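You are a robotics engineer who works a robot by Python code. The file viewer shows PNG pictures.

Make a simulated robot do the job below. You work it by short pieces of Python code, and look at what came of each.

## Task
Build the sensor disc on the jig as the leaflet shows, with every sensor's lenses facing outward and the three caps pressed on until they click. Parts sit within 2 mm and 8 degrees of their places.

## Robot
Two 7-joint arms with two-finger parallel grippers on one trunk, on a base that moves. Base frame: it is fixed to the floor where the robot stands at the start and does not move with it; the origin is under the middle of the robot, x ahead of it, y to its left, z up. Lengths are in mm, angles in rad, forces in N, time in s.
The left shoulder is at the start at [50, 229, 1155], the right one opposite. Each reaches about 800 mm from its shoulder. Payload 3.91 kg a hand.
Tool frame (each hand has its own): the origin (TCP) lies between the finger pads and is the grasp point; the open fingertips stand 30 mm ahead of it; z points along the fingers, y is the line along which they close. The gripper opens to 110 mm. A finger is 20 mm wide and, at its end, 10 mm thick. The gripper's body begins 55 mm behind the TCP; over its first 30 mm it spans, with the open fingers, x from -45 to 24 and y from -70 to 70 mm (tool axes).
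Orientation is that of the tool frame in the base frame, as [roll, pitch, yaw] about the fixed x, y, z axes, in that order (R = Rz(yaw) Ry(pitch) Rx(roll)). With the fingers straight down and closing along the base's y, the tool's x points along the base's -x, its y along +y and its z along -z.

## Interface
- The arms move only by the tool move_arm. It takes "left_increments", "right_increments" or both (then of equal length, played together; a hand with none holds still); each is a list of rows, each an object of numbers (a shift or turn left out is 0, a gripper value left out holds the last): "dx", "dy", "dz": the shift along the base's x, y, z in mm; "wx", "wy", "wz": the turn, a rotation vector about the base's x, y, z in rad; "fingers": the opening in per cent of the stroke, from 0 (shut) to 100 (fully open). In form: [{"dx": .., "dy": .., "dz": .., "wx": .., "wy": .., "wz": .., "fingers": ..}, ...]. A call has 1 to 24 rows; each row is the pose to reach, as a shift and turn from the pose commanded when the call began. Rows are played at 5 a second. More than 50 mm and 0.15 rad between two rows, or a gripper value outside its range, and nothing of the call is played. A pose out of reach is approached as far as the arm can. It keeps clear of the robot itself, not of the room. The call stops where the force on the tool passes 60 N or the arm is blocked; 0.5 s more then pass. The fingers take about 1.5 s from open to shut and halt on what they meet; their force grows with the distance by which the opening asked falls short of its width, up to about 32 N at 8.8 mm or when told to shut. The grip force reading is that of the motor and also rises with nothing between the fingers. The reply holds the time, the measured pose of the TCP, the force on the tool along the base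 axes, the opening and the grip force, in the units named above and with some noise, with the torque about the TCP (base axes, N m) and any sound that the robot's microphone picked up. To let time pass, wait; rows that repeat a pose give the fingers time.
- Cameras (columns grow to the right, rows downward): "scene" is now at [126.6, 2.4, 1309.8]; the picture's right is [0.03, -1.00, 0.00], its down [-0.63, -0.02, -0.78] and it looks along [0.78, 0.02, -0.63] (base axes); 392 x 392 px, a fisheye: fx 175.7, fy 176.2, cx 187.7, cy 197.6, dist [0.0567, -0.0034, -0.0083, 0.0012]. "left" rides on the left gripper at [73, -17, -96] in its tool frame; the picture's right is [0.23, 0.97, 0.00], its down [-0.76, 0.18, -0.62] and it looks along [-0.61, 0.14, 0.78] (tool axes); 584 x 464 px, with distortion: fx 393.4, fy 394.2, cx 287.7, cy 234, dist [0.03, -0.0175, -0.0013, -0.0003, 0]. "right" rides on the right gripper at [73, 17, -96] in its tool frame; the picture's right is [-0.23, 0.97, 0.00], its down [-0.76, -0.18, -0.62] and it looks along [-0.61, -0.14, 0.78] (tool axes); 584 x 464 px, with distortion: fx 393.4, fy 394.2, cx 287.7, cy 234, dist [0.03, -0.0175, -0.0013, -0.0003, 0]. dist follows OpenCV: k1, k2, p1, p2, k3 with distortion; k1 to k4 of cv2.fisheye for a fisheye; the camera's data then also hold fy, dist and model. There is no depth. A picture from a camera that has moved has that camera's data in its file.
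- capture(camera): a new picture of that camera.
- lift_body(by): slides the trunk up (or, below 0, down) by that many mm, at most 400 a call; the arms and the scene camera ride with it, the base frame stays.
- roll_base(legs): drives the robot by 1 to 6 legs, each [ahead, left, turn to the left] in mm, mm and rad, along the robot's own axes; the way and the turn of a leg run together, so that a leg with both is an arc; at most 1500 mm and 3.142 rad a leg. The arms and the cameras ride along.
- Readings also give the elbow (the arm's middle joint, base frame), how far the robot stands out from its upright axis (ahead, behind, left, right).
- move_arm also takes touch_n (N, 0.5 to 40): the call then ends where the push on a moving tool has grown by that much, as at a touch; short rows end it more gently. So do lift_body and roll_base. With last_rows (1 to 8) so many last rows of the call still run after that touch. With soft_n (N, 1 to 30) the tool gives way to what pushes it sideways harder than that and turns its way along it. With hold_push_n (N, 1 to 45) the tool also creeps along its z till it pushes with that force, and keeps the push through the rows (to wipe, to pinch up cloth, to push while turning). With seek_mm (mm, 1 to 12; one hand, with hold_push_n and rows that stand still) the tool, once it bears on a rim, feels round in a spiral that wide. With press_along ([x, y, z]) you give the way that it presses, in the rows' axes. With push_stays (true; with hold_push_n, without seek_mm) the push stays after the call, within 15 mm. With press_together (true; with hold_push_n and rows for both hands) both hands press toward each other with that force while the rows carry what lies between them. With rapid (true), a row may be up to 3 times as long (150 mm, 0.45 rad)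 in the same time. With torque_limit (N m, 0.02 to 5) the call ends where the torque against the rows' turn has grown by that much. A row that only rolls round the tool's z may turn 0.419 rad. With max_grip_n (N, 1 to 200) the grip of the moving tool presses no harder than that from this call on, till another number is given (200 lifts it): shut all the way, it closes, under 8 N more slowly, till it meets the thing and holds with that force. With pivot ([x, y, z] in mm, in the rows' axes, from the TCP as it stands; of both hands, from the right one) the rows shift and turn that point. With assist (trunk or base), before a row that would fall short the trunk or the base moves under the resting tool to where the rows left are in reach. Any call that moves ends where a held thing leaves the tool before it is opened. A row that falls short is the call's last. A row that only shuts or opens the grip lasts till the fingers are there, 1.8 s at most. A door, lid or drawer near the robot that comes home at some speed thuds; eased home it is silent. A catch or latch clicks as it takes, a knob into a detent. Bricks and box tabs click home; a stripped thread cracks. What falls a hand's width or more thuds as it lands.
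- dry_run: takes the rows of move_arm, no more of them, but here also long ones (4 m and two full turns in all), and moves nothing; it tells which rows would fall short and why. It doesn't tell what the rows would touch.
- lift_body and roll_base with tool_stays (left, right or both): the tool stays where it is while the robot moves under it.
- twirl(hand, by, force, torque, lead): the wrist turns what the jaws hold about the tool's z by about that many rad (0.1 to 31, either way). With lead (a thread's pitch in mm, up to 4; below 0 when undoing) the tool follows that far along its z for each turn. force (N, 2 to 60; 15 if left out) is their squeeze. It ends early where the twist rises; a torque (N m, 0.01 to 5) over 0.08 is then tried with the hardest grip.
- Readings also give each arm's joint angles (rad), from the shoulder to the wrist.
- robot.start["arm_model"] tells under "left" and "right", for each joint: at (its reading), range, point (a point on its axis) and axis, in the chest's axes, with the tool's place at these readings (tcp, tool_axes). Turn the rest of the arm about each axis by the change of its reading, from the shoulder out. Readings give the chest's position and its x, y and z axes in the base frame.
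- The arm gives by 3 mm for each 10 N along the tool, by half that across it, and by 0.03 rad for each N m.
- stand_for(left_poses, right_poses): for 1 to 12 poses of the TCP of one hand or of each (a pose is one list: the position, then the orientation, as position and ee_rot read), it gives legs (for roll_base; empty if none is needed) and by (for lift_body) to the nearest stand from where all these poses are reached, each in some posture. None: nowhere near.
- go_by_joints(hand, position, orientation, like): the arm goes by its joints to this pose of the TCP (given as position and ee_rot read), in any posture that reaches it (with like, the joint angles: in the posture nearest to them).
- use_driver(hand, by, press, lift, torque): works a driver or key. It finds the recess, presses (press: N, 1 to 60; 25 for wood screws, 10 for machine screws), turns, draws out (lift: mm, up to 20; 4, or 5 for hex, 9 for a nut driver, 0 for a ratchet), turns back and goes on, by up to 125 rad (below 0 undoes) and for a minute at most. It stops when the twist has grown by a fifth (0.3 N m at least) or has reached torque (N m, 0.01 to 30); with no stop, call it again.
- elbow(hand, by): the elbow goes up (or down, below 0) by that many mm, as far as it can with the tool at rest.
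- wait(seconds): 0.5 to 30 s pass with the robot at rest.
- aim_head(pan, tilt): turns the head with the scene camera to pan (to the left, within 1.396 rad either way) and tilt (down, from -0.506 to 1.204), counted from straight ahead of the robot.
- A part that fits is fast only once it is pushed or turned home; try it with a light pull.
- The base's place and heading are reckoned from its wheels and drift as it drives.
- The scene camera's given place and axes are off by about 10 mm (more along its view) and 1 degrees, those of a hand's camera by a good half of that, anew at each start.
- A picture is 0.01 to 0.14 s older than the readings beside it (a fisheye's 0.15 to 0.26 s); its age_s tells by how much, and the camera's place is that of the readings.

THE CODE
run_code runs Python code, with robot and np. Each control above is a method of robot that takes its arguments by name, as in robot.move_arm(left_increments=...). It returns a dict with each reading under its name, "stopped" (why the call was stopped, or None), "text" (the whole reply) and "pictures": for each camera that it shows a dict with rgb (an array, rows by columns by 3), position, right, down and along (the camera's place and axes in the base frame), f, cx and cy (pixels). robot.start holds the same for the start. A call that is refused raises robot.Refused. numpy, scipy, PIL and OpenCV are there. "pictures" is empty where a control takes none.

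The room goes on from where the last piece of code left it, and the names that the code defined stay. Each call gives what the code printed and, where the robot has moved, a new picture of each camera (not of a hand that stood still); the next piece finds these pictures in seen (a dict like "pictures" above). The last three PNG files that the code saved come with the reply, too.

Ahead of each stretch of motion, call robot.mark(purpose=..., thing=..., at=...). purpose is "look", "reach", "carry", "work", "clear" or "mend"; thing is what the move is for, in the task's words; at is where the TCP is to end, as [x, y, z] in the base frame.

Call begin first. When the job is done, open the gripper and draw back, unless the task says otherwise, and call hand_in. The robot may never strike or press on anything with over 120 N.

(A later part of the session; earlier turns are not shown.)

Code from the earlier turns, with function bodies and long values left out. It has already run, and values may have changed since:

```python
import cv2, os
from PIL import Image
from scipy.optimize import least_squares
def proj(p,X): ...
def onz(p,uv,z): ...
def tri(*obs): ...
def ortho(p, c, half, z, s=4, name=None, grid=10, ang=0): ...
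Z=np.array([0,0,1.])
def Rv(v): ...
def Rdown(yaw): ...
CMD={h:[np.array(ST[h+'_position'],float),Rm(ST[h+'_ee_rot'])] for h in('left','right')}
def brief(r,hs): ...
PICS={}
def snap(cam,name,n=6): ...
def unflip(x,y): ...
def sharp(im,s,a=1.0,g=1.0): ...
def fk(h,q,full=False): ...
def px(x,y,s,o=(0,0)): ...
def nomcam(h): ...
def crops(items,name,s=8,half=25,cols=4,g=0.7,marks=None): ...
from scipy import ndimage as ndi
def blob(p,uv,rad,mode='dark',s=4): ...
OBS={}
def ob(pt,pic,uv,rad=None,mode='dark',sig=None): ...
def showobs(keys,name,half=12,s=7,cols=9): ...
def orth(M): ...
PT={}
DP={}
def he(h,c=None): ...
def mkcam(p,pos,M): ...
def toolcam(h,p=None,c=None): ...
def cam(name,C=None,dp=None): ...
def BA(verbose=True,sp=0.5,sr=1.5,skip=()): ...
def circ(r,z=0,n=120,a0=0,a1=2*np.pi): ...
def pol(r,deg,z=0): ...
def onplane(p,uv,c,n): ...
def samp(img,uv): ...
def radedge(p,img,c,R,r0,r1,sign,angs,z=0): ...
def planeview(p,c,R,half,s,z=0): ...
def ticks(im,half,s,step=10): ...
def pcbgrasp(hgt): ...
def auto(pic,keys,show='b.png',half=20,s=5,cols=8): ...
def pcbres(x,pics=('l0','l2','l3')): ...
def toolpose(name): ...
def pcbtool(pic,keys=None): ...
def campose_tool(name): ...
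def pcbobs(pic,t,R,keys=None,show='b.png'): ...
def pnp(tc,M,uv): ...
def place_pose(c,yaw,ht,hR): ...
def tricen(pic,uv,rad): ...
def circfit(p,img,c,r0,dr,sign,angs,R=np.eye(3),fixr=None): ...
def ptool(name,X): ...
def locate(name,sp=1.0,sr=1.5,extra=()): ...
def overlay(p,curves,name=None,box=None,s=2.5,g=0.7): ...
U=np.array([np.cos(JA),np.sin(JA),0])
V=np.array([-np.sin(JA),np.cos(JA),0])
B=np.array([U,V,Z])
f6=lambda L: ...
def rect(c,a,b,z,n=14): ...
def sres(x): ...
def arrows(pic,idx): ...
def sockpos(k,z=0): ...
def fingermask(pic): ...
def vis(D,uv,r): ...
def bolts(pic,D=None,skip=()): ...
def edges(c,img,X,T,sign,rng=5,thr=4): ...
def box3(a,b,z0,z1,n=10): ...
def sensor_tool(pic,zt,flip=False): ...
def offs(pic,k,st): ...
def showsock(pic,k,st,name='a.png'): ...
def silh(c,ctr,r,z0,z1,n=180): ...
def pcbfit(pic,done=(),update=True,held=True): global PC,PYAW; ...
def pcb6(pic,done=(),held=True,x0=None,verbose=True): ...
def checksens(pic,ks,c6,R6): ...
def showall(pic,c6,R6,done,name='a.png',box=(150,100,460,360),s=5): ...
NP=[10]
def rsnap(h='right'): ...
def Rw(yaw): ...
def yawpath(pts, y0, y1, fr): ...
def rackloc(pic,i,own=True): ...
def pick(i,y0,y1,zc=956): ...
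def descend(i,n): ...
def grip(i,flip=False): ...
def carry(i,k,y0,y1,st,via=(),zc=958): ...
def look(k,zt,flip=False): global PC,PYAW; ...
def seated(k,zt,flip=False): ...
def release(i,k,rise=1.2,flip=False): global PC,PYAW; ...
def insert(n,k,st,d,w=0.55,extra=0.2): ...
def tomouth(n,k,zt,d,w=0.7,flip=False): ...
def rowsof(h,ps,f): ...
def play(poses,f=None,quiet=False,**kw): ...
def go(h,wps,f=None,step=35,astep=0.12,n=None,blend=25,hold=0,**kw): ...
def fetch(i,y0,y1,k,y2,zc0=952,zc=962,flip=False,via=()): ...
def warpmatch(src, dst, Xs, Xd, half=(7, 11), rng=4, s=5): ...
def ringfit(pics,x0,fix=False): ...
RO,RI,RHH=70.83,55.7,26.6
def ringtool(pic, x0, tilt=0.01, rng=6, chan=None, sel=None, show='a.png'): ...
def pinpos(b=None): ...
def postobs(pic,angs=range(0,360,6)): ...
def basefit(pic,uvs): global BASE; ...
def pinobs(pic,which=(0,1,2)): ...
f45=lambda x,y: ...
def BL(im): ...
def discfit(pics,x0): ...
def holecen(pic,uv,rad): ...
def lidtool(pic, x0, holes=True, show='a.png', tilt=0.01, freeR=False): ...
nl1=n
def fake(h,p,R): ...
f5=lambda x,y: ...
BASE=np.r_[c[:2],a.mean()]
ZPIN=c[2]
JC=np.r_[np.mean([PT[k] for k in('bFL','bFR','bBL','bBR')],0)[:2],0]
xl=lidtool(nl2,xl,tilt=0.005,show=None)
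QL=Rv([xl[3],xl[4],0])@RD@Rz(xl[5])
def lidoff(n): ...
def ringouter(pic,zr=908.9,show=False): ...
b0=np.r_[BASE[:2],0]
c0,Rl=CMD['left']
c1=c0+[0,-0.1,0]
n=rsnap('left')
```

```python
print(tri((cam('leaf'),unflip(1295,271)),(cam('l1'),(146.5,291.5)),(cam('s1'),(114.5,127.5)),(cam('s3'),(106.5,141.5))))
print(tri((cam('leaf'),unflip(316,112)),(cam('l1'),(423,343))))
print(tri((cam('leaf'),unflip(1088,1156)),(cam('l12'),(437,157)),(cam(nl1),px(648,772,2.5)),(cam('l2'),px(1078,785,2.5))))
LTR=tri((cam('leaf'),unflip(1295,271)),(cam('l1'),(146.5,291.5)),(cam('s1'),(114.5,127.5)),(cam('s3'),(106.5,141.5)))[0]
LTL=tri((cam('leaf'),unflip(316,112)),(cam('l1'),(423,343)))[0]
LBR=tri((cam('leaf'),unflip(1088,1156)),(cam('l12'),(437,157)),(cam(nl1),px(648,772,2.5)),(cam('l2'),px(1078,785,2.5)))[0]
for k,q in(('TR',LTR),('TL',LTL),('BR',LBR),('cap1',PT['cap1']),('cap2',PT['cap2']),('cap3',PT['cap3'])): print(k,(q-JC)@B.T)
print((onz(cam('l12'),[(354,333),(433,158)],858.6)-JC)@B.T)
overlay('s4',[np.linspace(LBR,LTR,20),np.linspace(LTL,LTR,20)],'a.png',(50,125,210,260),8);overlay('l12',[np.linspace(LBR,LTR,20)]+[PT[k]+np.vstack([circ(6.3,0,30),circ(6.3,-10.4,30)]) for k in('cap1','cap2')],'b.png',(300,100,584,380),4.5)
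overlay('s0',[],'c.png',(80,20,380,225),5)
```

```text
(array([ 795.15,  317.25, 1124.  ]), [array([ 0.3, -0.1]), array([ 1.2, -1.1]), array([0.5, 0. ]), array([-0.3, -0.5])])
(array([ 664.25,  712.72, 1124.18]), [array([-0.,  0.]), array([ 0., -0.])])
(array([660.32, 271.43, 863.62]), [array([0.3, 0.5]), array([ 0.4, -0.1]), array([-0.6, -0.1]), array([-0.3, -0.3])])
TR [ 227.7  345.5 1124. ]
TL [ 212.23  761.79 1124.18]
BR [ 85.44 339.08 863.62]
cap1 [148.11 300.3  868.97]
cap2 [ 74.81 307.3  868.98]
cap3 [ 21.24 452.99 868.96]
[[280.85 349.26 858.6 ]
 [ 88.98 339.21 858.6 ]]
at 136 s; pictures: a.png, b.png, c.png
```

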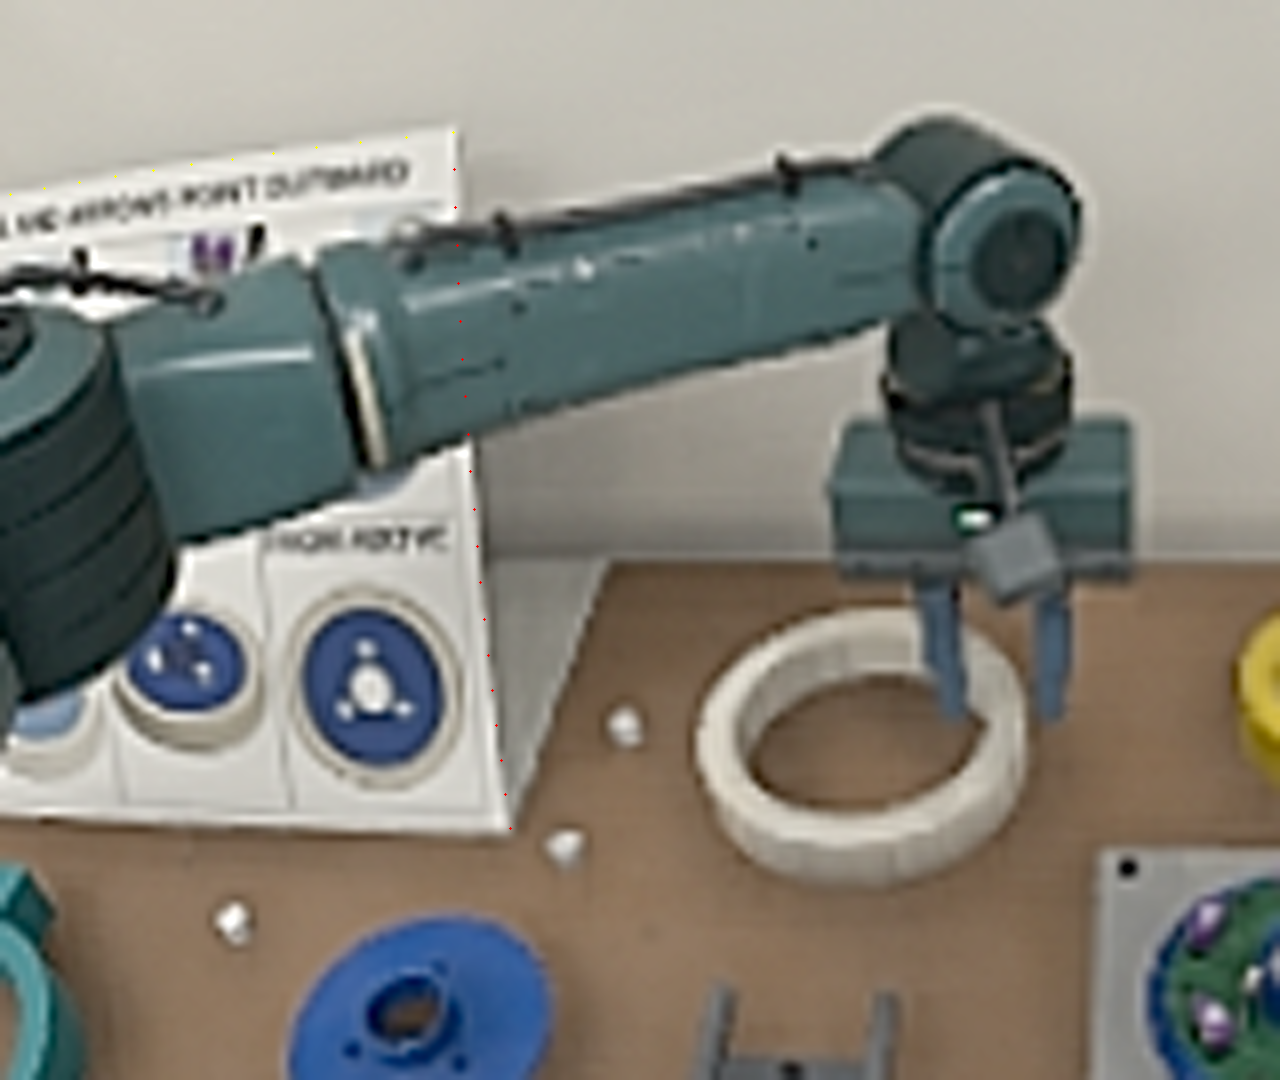

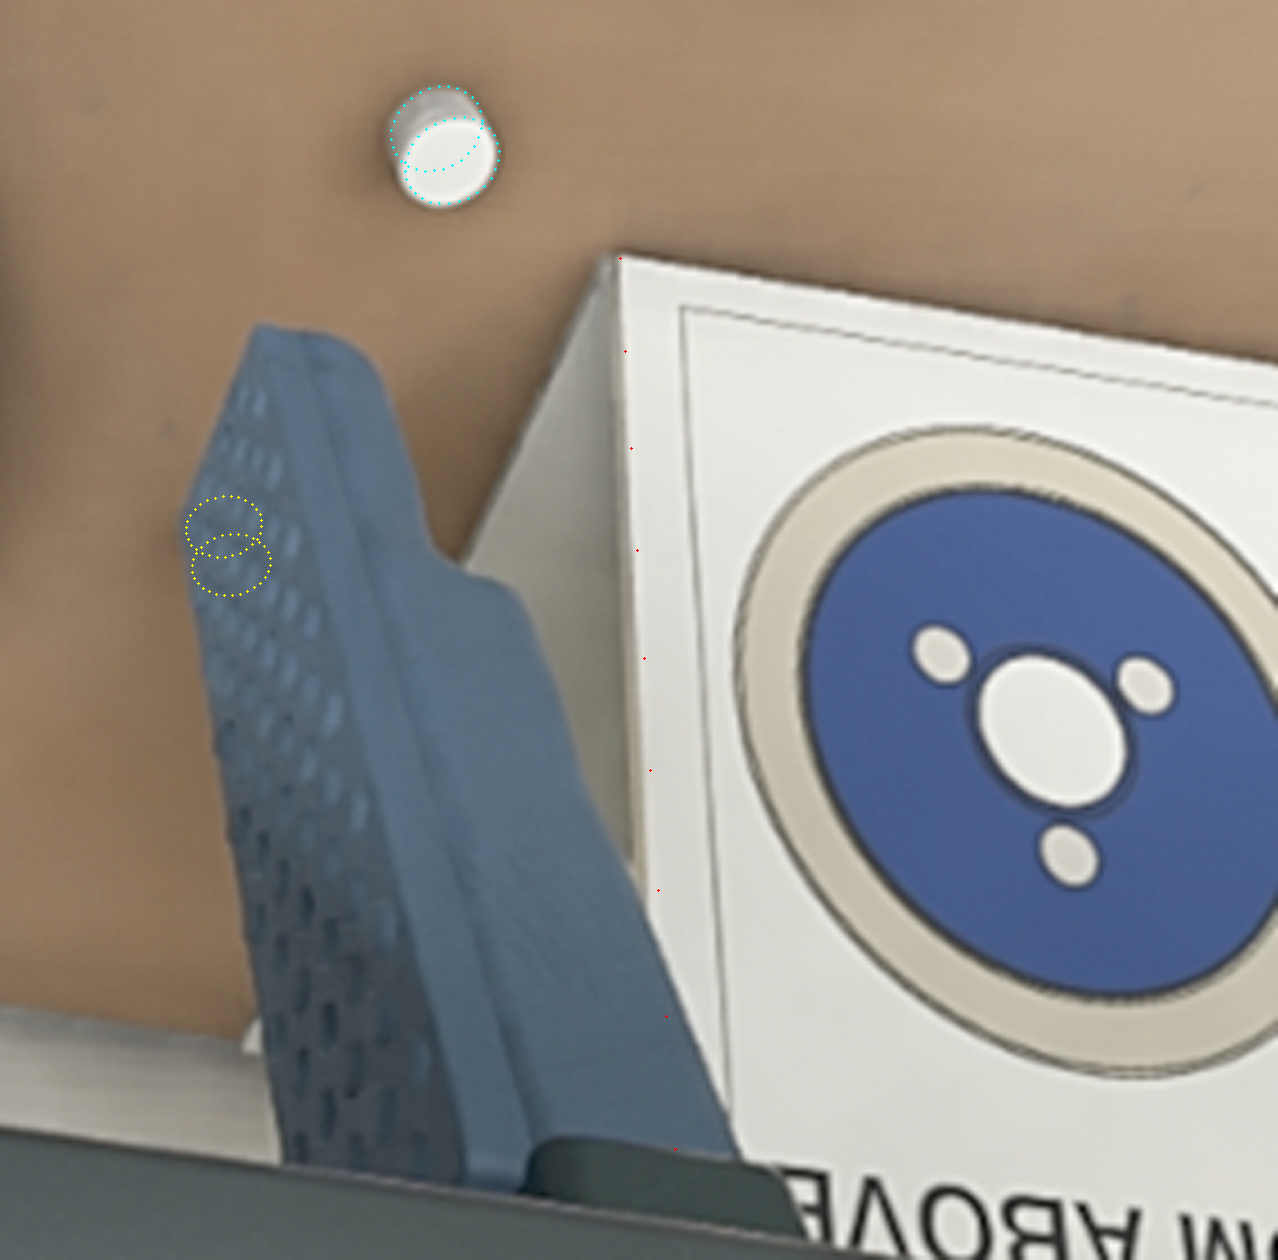

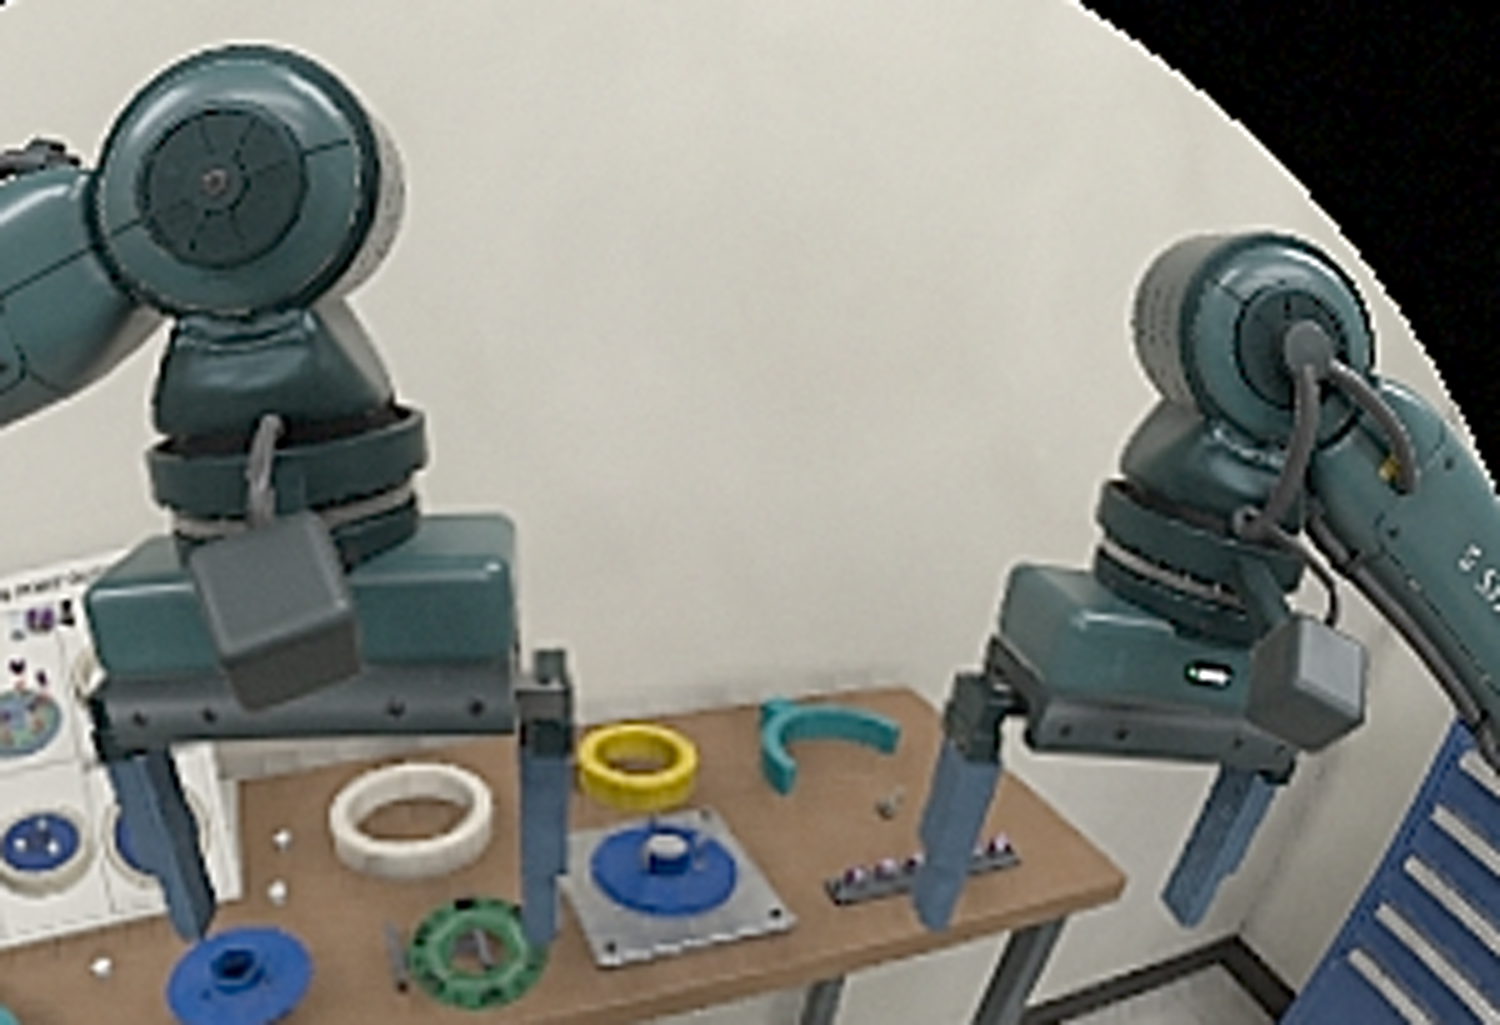

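```python
c0,Rl=CMD['left'];c1=c0+[0.4,-1.1,-0.2]
r=play({'left':[(c1,Rl)]*2})
n=rsnap('left');postobs(n,range(-80,80,4));locate(n);xr_=ringouter(n);t,R=toolpose(n);print('lid',t+R@xl[:3],'jig',JC)
f34=lambda x,y:px(x,y,3.4,(90,0))
def pinobs(pic,which=(0,1,2),show=None):
    c=cam(pic);out=[];im=c['rgb'].astype(np.float32);s=6
    for i,q in enumerate(pinpos()):
        if i not in which: out.append(None);continue
        o=ortho(c,q,6,q[2],8).astype(np.float32);g=o[...,0];gx=cv2.Sobel(cv2.GaussianBlur(g,(0,0),1.2),cv2.CV_32F,1,0);gy=cv2.Sobel(cv2.GaussianBlur(g,(0,0),1.2),cv2.CV_32F,0,1)
        a=np.linspace(0,2*np.pi,40,endpoint=False);cx,cy=np.meshgrid(np.arange(26,70,0.5),np.arange(26,70,0.5));best=None
        P_=np.stack([cx[...,None]+16.2*np.cos(a),cy[...,None]+16.2*np.sin(a)],-1);sc=np.sqrt(np.abs(samp(gx,P_)*np.cos(a)+samp(gy,P_)*np.sin(a))).mean(-1)
        P2=np.stack([cx[...,None]+10*np.cos(a),cy[...,None]+10*np.sin(a)],-1);sc=sc-0.7*np.sqrt(np.hypot(samp(gx,P2),samp(gy,P2))).mean(-1)
        k=np.unravel_index(sc.argmax(),sc.shape);out.append(proj(c,q+[6-(cy[k]+.5)/8,6-(cx[k]+.5)/8,0])[0])
    if show: crops([(pic,u) for u in out if u is not None],show,10,16,3,marks=[u for u in out if u is not None])
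    return out
basefit(n,pinobs(n,show='a.png'))
```

```text
t=136.5 stopped=None
 left pos [675.1, -78.2, 942.0] rot [3.14, 0.002, -2.869] F [0.4, 1.9, 0.0] T [0.0, -0.02, -0.02] w 37.6 gf 31.6 cmd [675.7 -78.1 941.8] 
 left joints allow a turn about the tool's z of: [4.363, -1.571]
post [671.9  -78.57 903.31] 14.26 0.053
l156 dp [ 0.76  0.38  0.46  0.03 -0.06 -0.  ] res {'post': [-0.0, 0.0]}
ring [671.78 -77.28 909.61] n 78 med 0.09
lid [672.58 -78.59 910.36] jig [672.79 -78.03   0.  ]
dp [ 0.81  0.41  0.33  0.1  -0.1   0.  ] base [672.8, -77.557, 0.273] res [-0.   0.1  0.3  0.1 -0.2  0.1 -0.  -0.2]
at 137 s; pictures: scene, a.png
```

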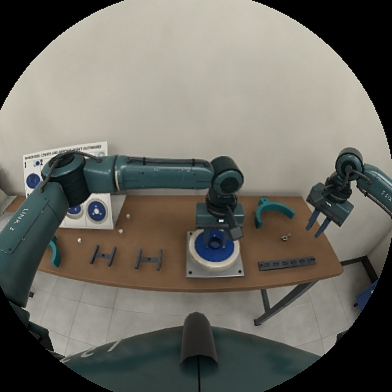

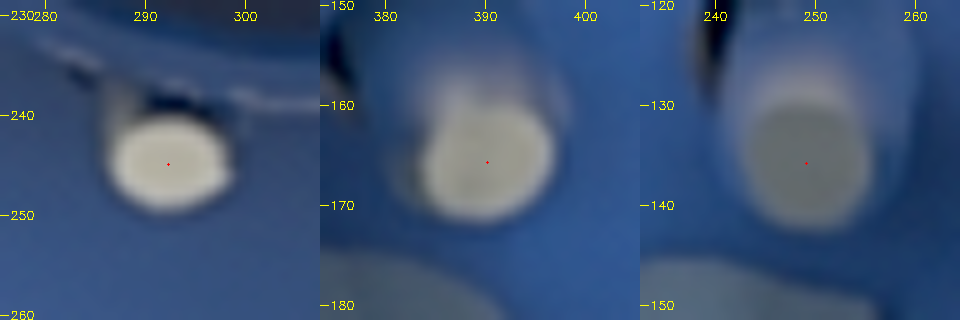

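```python
c0,Rl=CMD['left']
robot.mark(purpose='clear',thing='blue top disc',at=(c0+[0,0,25]).round(1).tolist())
r=play({'left':[(c0,Rl)]*2},{'left':42})
n=rsnap('left');nlid=n;postobs(n,range(-80,80,4));locate(n);basefit(n,pinobs(n));ringouter(n);x_=lidtool(n,xl,holes=False,tilt=0.02,show=None);t,R=toolpose(n);print('lid',t+R@x_[:3])
assert r['left_grip_width']>43
r=go('left',[(c0+[0,0,20],Rl)],step=10)
Rl=Rdown(0.274);gc=PT['cap3']*[1,1,0]+4*U+[0,0,891.1]
robot.mark(purpose='reach',thing='cap 1',at=gc.round(1).tolist())
r=go('left',[(c0+[-5,20,34],Rl),(np.r_[(c0+gc)[:2]/2,972],Rl),(gc+[0,0,45]-10*V,Rl),(gc+[0,0,16],Rl)],f=21,step=30,blend=18,hold=1)
n=rsnap('left')
def capfit(c,X,rad=6.35,n_=Z,D=None):
    # top face centre on the plane through X with normal n_
    n_=np.array(n_,float);e1=np.cross(n_,[0,1,0]);e1/=np.linalg.norm(e1);Q=np.c_[e1,np.cross(n_,e1),n_];X=np.array(X,float);img=c['rgb'][...,2].astype(float)
    o=planeview(c,X,Q,12,4)[...,2].astype(np.float32);yy,xx=np.mgrid[:66,:66];dd=np.hypot(yy-32.5,xx-32.5)/4;tm=((dd<rad)*1.0).astype(np.float32)
    m=cv2.matchTemplate(o,tm,cv2.TM_CCOEFF);i,j=np.unravel_index(m.argmax(),m.shape);X=X+Q@[(15-i)/4,(15-j)/4,0]
    for it in range(2):
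        an=np.arange(0,360,8);e=radedge(c,img,X,Q,rad-1.3,rad+1.3,-1,an);ok=e[:,1]>6
        if D is not None: ok&=vis(D,e[:,2:],1)
        a=np.radians(an);P_=np.c_[e[:,0]*np.cos(a),e[:,0]*np.sin(a)][ok]
        s=least_squares(lambda x:np.r_[np.hypot(P_[:,0]-x[0],P_[:,1]-x[1])-x[2],(x[2]-rad)*0.3],[0,0,rad],loss='cauchy',f_scale=0.12);X=X+Q@[s.x[0],s.x[1],0]
    print('cap',X,'r %.2f'%s.x[2],'n',ok.sum(),'med %.3f'%np.median(np.abs(s.fun)));return X
Xc=capfit(cam(n),PT['cap3']);ob('cap3',n,proj(cam(n),Xc)[0],sig=.3);locate(n);print('cap in tool',ptool(n,PT['cap3']),'err',toolpose(n)[0]-CMD['left'][0])
overlay(n,[PT['cap3']+circ(6.35,0,30),PT['cap3']+circ(6.35,-10.4,30)],'a.png',(220,100,400,240),8)
```

```text
t=137.3 stopped=None
 left pos [676.1, -78.0, 942.4] rot [3.14, 0.003, -2.869] F [-0.1, -0.1, -0.6] T [-0.01, 0.0, 0.01] w 46.6 gf 0.0 cmd [675.7 -78.1 941.8] 
 left_mean force: [0.27, 0.72, -0.09] | right_mean force: [-0.17, -0.05, -0.27] | left joints allow a turn about the tool's z of: [4.363, -1.571]
post [673.03 -76.92 903.31] 14.17 0.049
l157 dp [-0.01 -1.02 -0.3  -0.08 -0.    0.01] res {'post': [-0.0, -0.0]}
dp [-0.07 -1.06 -0.18 -0.05 -0.14  0.01] base [672.568, -77.831, 0.272] res [-0.1 -0.1  0.1  0.4 -0.2 -0.1  0.1 -0.2]
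ring [671.73 -77.45 909.33] n 80 med 0.1
lid in tool [ 3.34  1.34 32.36] tilt,yaw mrad [3.98 2.33 3.  ] R 55.0 n 118 med 0.15 holes 
lid [672.53 -78.59 909.86]
t=138.4 stopped=None
 left pos [675.6, -76.2, 961.6] rot [3.14, 0.003, -2.869] F [-0.9, 0.2, 0.3] T [-0.02, 0.01, -0.02] w 46.6 gf 0.0 cmd [675.7 -78.1 961.8] 
 left joints allow a turn about the tool's z of: [4.363, -1.571]
t=143.0 stopped=None
 left pos [570.0, 363.3, 905.9] rot [-3.139, -0.002, -2.867] F [0.1, -0.2, 0.1] T [-0.02, 0.0, -0.01] w 23.5 gf 0.2 cmd [570.8 364.  907.1] 
 left joints allow a turn about the tool's z of: [3.491, -2.443]
cap [567.51 362.   868.96] r 6.29 n 45 med 0.040
l158 dp [-0.58  0.92 -0.01  0.07  0.05 -0.01] res {'cap3': [0.0, -0.0]}
cap in tool [ 2.69 -0.47 36.93] err [-1.33  0.18 -1.21]
at 143 s; pictures: scene, left, a.png
```

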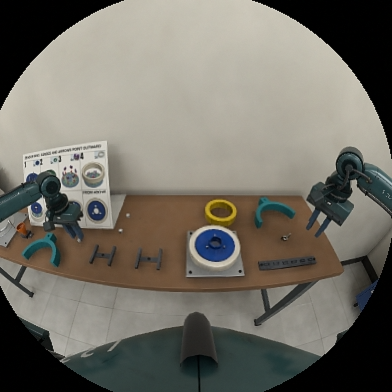

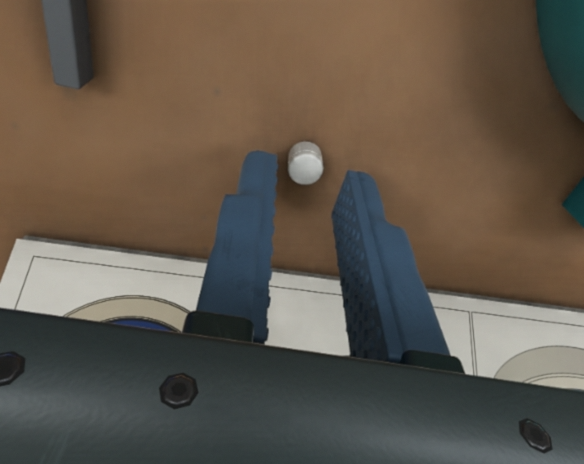

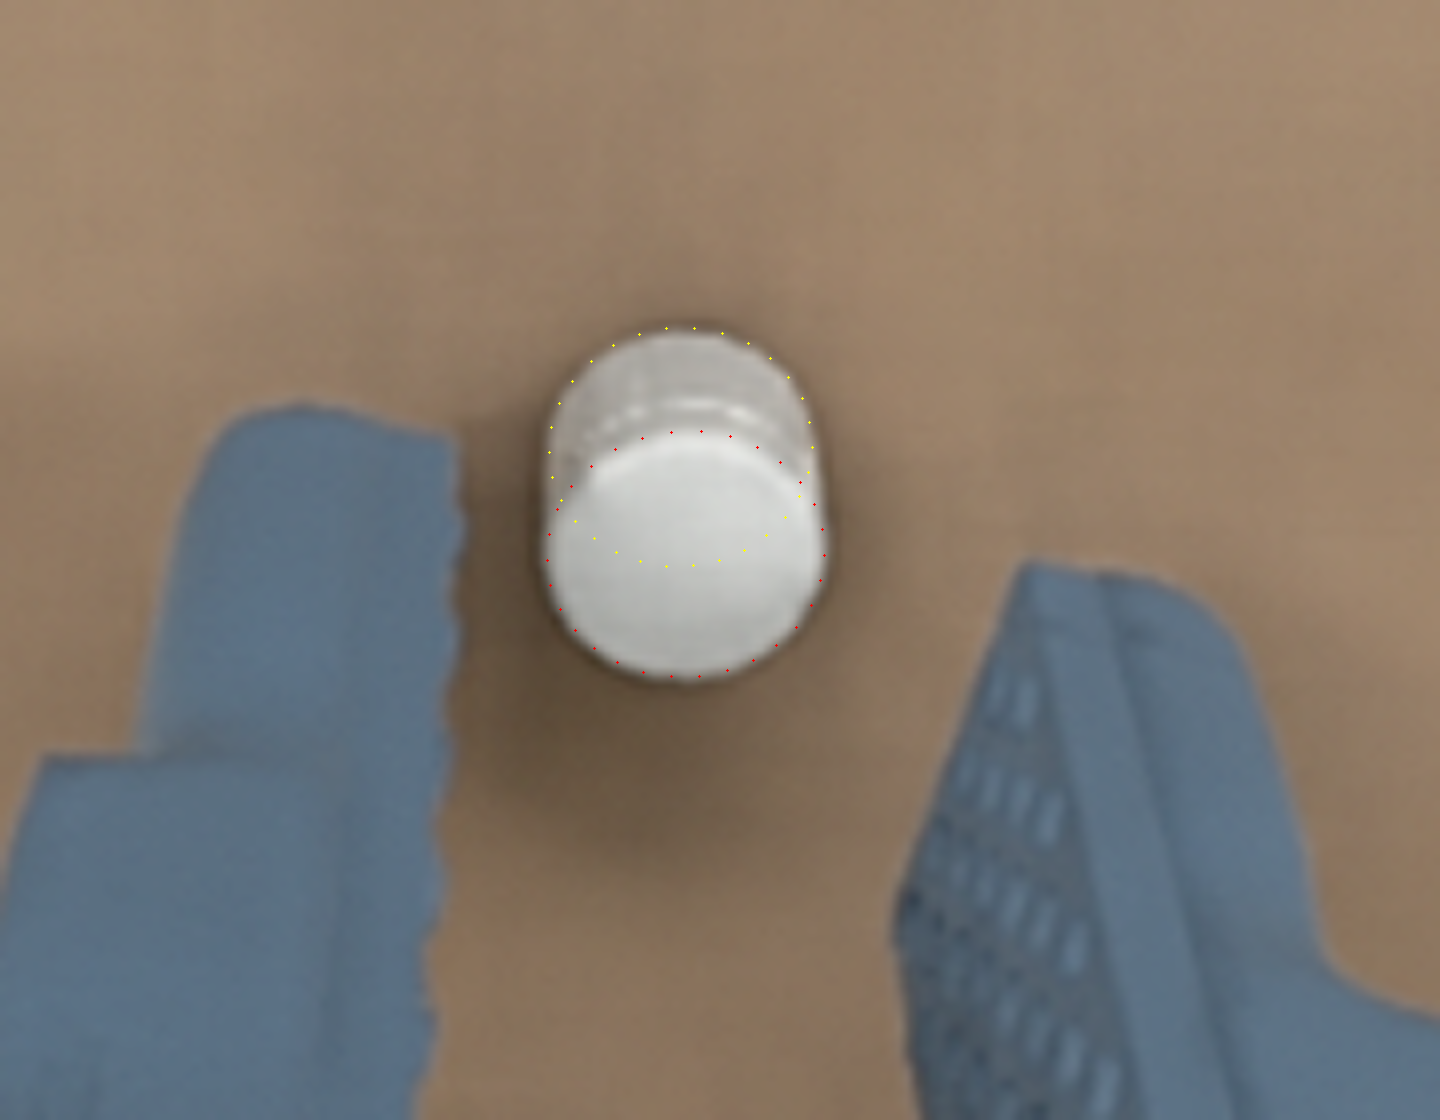

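```python
x=ptool(n,PT['cap3']);c0,Rl=CMD['left'];g=c0+Rl@np.array([x[0]-4.2,x[1],x[2]-22.6]);nA=n
r=play({'left':[(g+[0,0,z],Rl) for z in(10.5,6,2.2,0)]},touch_n=5)
nB=rsnap('left');Xc=capfit(cam(nB),PT['cap3']);ob('cap3',nB,proj(cam(nB),Xc)[0],sig=.2);locate(nB);x=ptool(nB,PT['cap3']);print('cap in tool',x)
if not r['stopped'] and abs(x[1])<2 and 2.8<x[0]<6.5:
    r=play({'left':[(g,Rl)]*2},{'left':0},max_grip_n=200);nC=rsnap('left')
LC=tri((cam(nl1),px(682,806,2.5)),(cam('l2'),px(1102,806,2.5)),(cam('l0'),px(1268,479,4,(70,190))),(cam(nA),(34,256)),(cam('leaf'),unflip(1063,1117)));print(LC)
pl_=[nl1,'l2','l0','leaf',nA,nB]
crops([(b,proj(cam(b),LC[0])[0]) for b in pl_],'a.png',10,13,6,marks=[proj(cam(b),LC[0])[0] for b in pl_])
Image.fromarray(np.hstack([overlay(b,[],None,(255,140,355,230),8) for b in(nB,nC)])).save('b.png')
```

```text
t=144.1 stopped=None
 left pos [571.5, 364.4, 892.5] rot [-3.139, -0.002, -2.867] F [-0.4, 0.9, 0.3] T [-0.01, 0.02, -0.03] w 23.5 gf 0.0 cmd [572.3 364.  892.8] 
 left joints allow a turn about the tool's z of: [3.491, -2.443]
cap [567.9  363.27 868.96] r 6.35 n 45 med 0.046
l159 dp [-0.75 -0.19 -0.44 -0.01  0.03 -0.  ] res {'cap3': [0.0, -0.0]}
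cap in tool [ 3.99 -0.13 23.1 ]
t=145.1 stopped=None
 left pos [571.5, 364.4, 892.7] rot [-3.139, -0.002, -2.867] F [-0.6, 0.0, -0.3] T [-0.01, 0.0, 0.02] w 11.8 gf 32.3 cmd [572.3 364.  892.8] 
 left_mean force: [0.5, 0.1, 0.28] | right_mean force: [0.08, 0.2, -0.11] | left joints allow a turn about the tool's z of: [3.491, -2.443]
(array([660.54, 281.42, 869.91]), [array([0.2, 0.4]), array([-0.1,  0.1]), array([-0.2, -0.2]), array([-0.9,  0.8]), array([ 0.4, -0.3])])
at 145 s; pictures: scene, left, a.png, b.png
```

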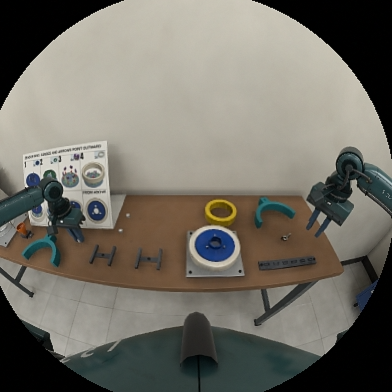

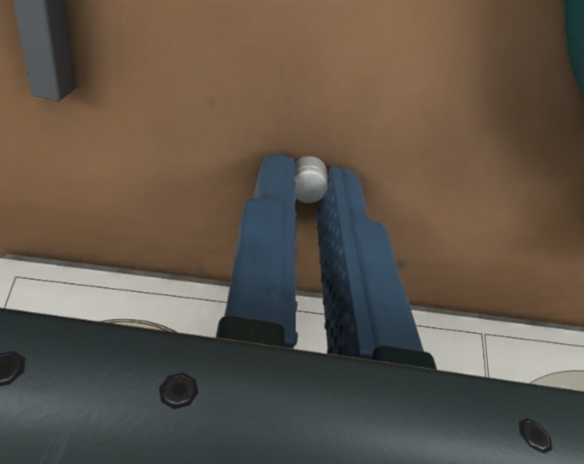

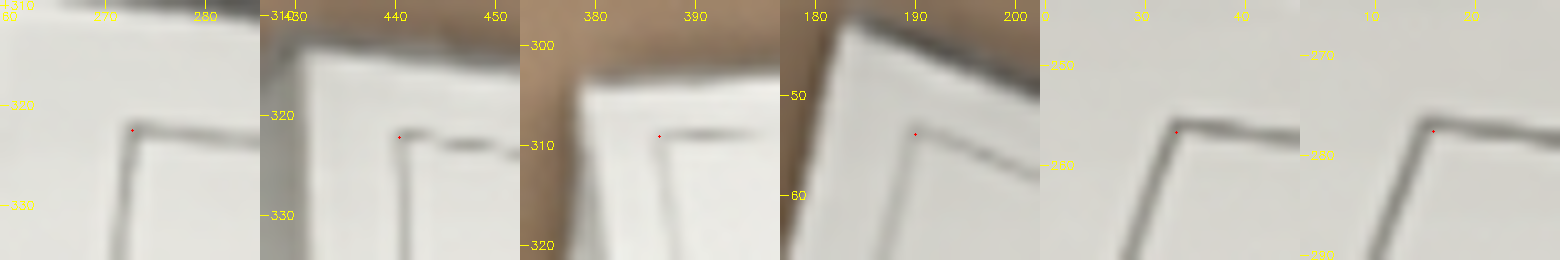

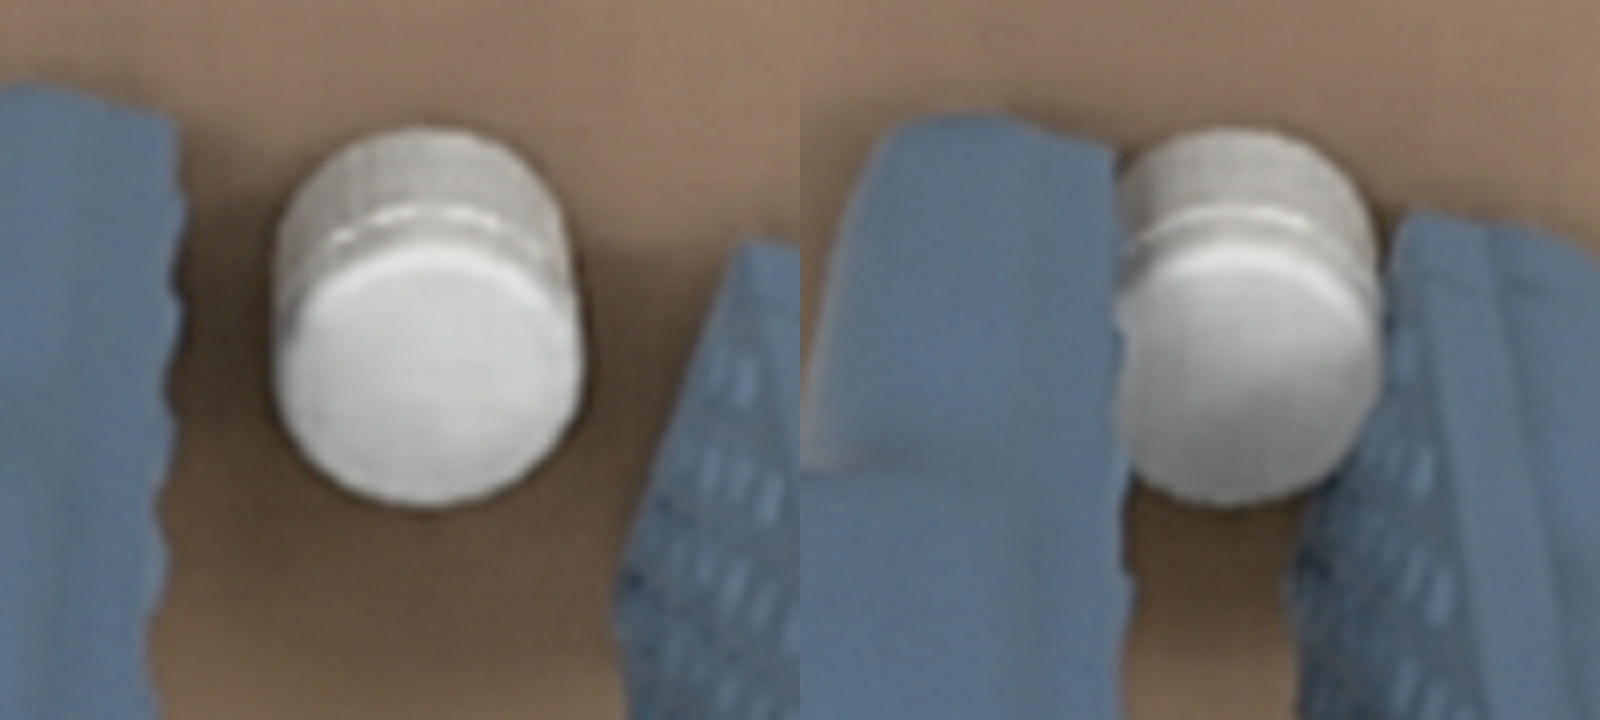

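```python
PT['lc']=LC[0]
ct=np.array([4.15,-0.05,22.8]);cax=np.array([0,0,1.]);HC=10.3
LOFF=np.array([-0.4,0.0,-0.2])
c0,Rl=CMD['left'];tg=pinpos()[0]+[0,0,8]-Rl@(ct+HC*cax)-LOFF
robot.mark(purpose='carry',thing='cap 1',at=(tg-[0,0,8]).round(1).tolist())
r=go('left',[(c0+[0,0,45]-4*V,Rl),(np.r_[(c0+tg)[:2]/2,975],Rl),(tg+[0,0,14]+8*V,Rl),(tg,Rl)],step=30,blend=18,hold=1)
n=rsnap('left')
LIDC=np.array([672.53,-78.59,909.86]);RINGC=np.array([671.73,-77.45,909.33])
def rimloc(pic,fit_dp=True):
    # locate the camera by the top disc's rim and the ring's outline
    D=fingermask(pic);im=PICS[pic]['rgb'].astype(float);o=circ(1,0,180);T=np.cross(Z,o);x=DP.get(pic,np.zeros(6)).copy();ks=[a for a,b in OBS if b==pic and a in PT]
    for it in range(3):
        c=cam(pic,None,x);face=(((c['position']-LIDC)[:2]-o[:,:2]*55)*o[:,:2]).sum(1);X1=LIDC+o*55-[0,0,0.2]
        e1,n1,ok1=edges(c,BL(im),X1,T,0,7 if it==0 else 3,12);ok1&=vis(D,e1,4)&(face<-5)&(samp(BL(im),proj(c,X1-2*o))>50)&(samp(im[...,0],proj(c,X1+3*o))>110)
        f2=(((c['position']-RINGC)[:2]-o[:,:2]*RO)*o[:,:2]).sum(1);X2=RINGC+o*RO
        e2,n2,ok2=edges(c,im[...,1],X2,T,0,7 if it==0 else 3,10);ok2&=vis(D,e2,4)&(f2<-9)&(samp(im[...,0]-im[...,2],proj(c,X2+o*2.5))>30)&(samp(im[...,1],proj(c,X2-o*2.5))>150)
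        def res(y):
            c=cam(pic,None,y);return np.r_[((proj(c,X1)-e1)*n1).sum(1)[ok1]/0.8,((proj(c,X2)-e2)*n2).sum(1)[ok2]/1.0,np.ravel([(proj(c,PT[a])[0]-OBS[(a,pic)][0])/0.4 for a in ks]),y/[1,1,1,1.5,1.5,1.5]]
        s=least_squares(res,x,loss='cauchy',f_scale=1.5);x=s.x
    DP[pic]=x;print(pic,'dp',x,'n',ok1.sum(),ok2.sum(),ks,'med',np.median(np.abs(s.fun)).round(2))
def capoff(n,i,which,show='a.png'):
    global BASE
    bolts(n);rimloc(n);c=cam(n);t,R=toolpose(n);P_=pinpos()
    if which:
        uv=pinobs(n,which);q={j:onz(c,[uv[j]],ZPIN)[0] for j in which};print('pin resid',{j:(q[j]-P_[j]).round(2).tolist() for j in which})
    tc=toolcam('left',PICS[n]);X=capfit(tc,ct,n_=cax,D=fingermask(n))
    d=P_[i]-(t+R@(ct+HC*cax));print('>> pin-cap',d,'tool',d@R,'cap axis',(R@cax).round(4).tolist(),'err',t-CMD['left'][0])
    e1=np.cross(cax,[0,1,0]);Q=np.c_[e1,np.cross(cax,e1),cax]
    overlay(n,[np.vstack([q+circ(2,0,16) for q in P_]),LIDC+circ(55),LIDC+circ(19,12.5),t+(ct+np.vstack([circ(6.35,0,30),circ(6.35,HC,30)])@Q.T)@R.T],show,(130,20,490,300),4,0.6);return d
d=capoff(n,0,(1,2))
```

```text
t=149.9 stopped=None
 left pos [701.6, -68.8, 958.4] rot [-3.139, -0.002, -2.867] F [0.3, 0.1, 0.2] T [-0.02, 0.02, -0.02] w 11.8 gf 31.8 cmd [703.1 -69.4 958.4] 
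 left joints allow a turn about the tool's z of: [4.189, -1.571]
l161 dp [ 0.19  0.29 -0.76 -0.1   0.49  0.07] n 82 61 ['bBR'] med 0.14
pin resid {1: [-0.12, -0.06, 0.0], 2: [-0.06, 0.06, 0.0]}
cap [ 8.76 -1.72 22.8 ] r 6.58 n 19 med 0.070
>> pin-cap [ 0.97 -0.76 -7.45] tool [-0.75 -0.97  7.45] cap axis [-0.0017, -0.0031, -1.0] err [-1.32  0.87 -0.76]
at 150 s; pictures: scene, left, a.png
```

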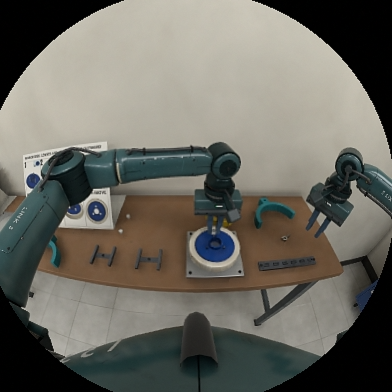

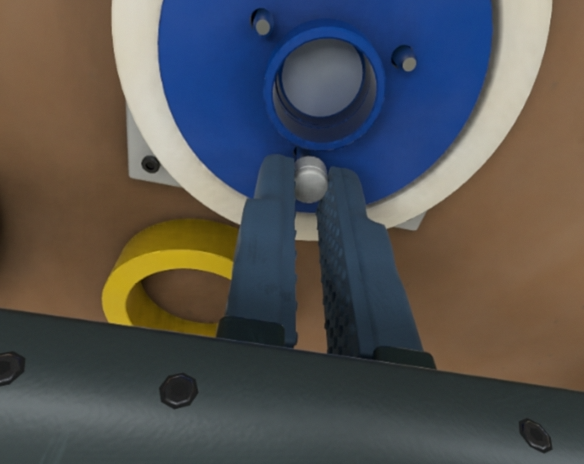

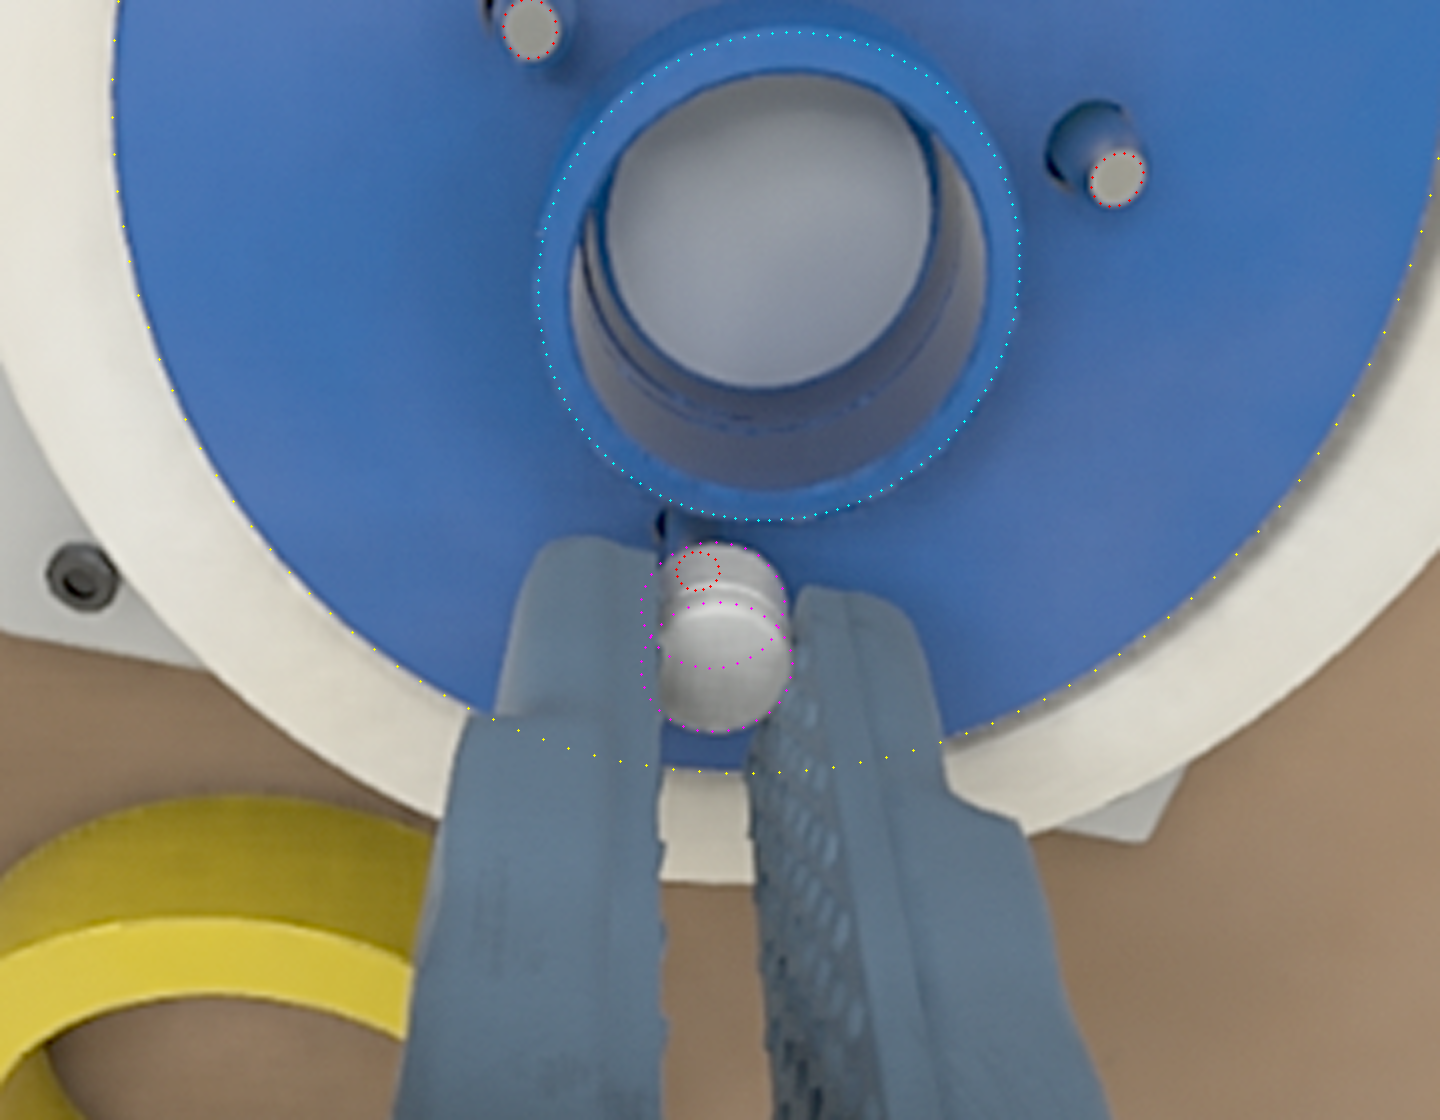

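```python
def capslip(n,ref):
    a=PICS[ref]['rgb'][...,0].astype(np.float32);b=PICS[n]['rgb'][...,0].astype(np.float32);tc=toolcam('left');u=proj(tc,ct)[0];x=int(round(u[0]))
    out=[]
    for im in(a,b):
        col=ndi.gaussian_filter1d(np.interp(np.arange(140,220,0.1),np.arange(464),im[:,x-3:x+4].mean(1)),7,order=1);v=np.arange(140,220,0.1)
        e1=np.cross(cax,[0,1,0]);e1=e1*np.sign(e1[0]);vt=proj(tc,ct-6.35*e1)[0,1];vb=proj(tc,ct+HC*cax+6.35*e1)[0,1]
        m1=np.abs(v-vb)<5;m2=np.abs(v-vt)<8;out.append((v[m1][col[m1].argmax()],v[m2][col[m2].argmin()]))
    print('cap edge shift px',(np.array(out[1])-out[0]).round(1))
def capoff(n,i,which,show='a.png'):
    bolts(n);rimloc(n);c=cam(n);t,R=toolpose(n);P_=pinpos()
    if which:
        uv=pinobs(n,which);q={j:onz(c,[uv[j]],ZPIN)[0] for j in which};print('pin resid',{j:(q[j]-P_[j]).round(2).tolist() for j in which})
    capslip(n,nC)
    d=P_[i]-(t+R@(ct+HC*cax));print('>> pin-cap',d,'tool',d@R,'cap axis',(R@cax).round(4).tolist(),'err',t-CMD['left'][0])
    e1=np.cross(cax,[0,1,0]);Q=np.c_[e1,np.cross(cax,e1),cax]
    overlay(n,[np.vstack([q+circ(2,0,16) for q in P_]),LIDC+circ(55),LIDC+circ(19,12.5),t+(ct+np.vstack([circ(6.35,0,30),circ(6.35,HC,30)])@Q.T)@R.T],show,(130,20,490,300),4,0.6);return d
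c0,Rl=CMD['left'];c1=c0+d*[.8,.8,1]+[0,0,0.8]
r=play({'left':[(c1+[0,0,z],Rl) for z in(4,1.3,0)]})
n=rsnap('left');d=capoff(n,0,(1,2))
```

```text
t=150.8 stopped=None
 left pos [703.3, -69.4, 951.6] rot [-3.139, -0.002, -2.869] F [0.5, -0.1, -0.4] T [0.0, 0.03, -0.01] w 11.8 gf 31.7 cmd [703.9 -70.  951.7] 
 left joints allow a turn about the tool's z of: [4.189, -1.571]
l162 dp [-0.07 -0.27  0.54 -0.22  0.65  0.37] n 81 61 ['bBR'] med 0.12
pin resid {1: [-0.19, -0.06, 0.0], 2: [-0.12, 0.13, 0.0]}
cap edge shift px [0.  0.2]
>> pin-cap [-0.46  0.4  -1.95] tool [0.33 0.52 1.95] cap axis [-0.0019, -0.0033, -1.0] err [-0.65  0.31  0.39]
at 151 s; pictures: scene, left, a.png
```

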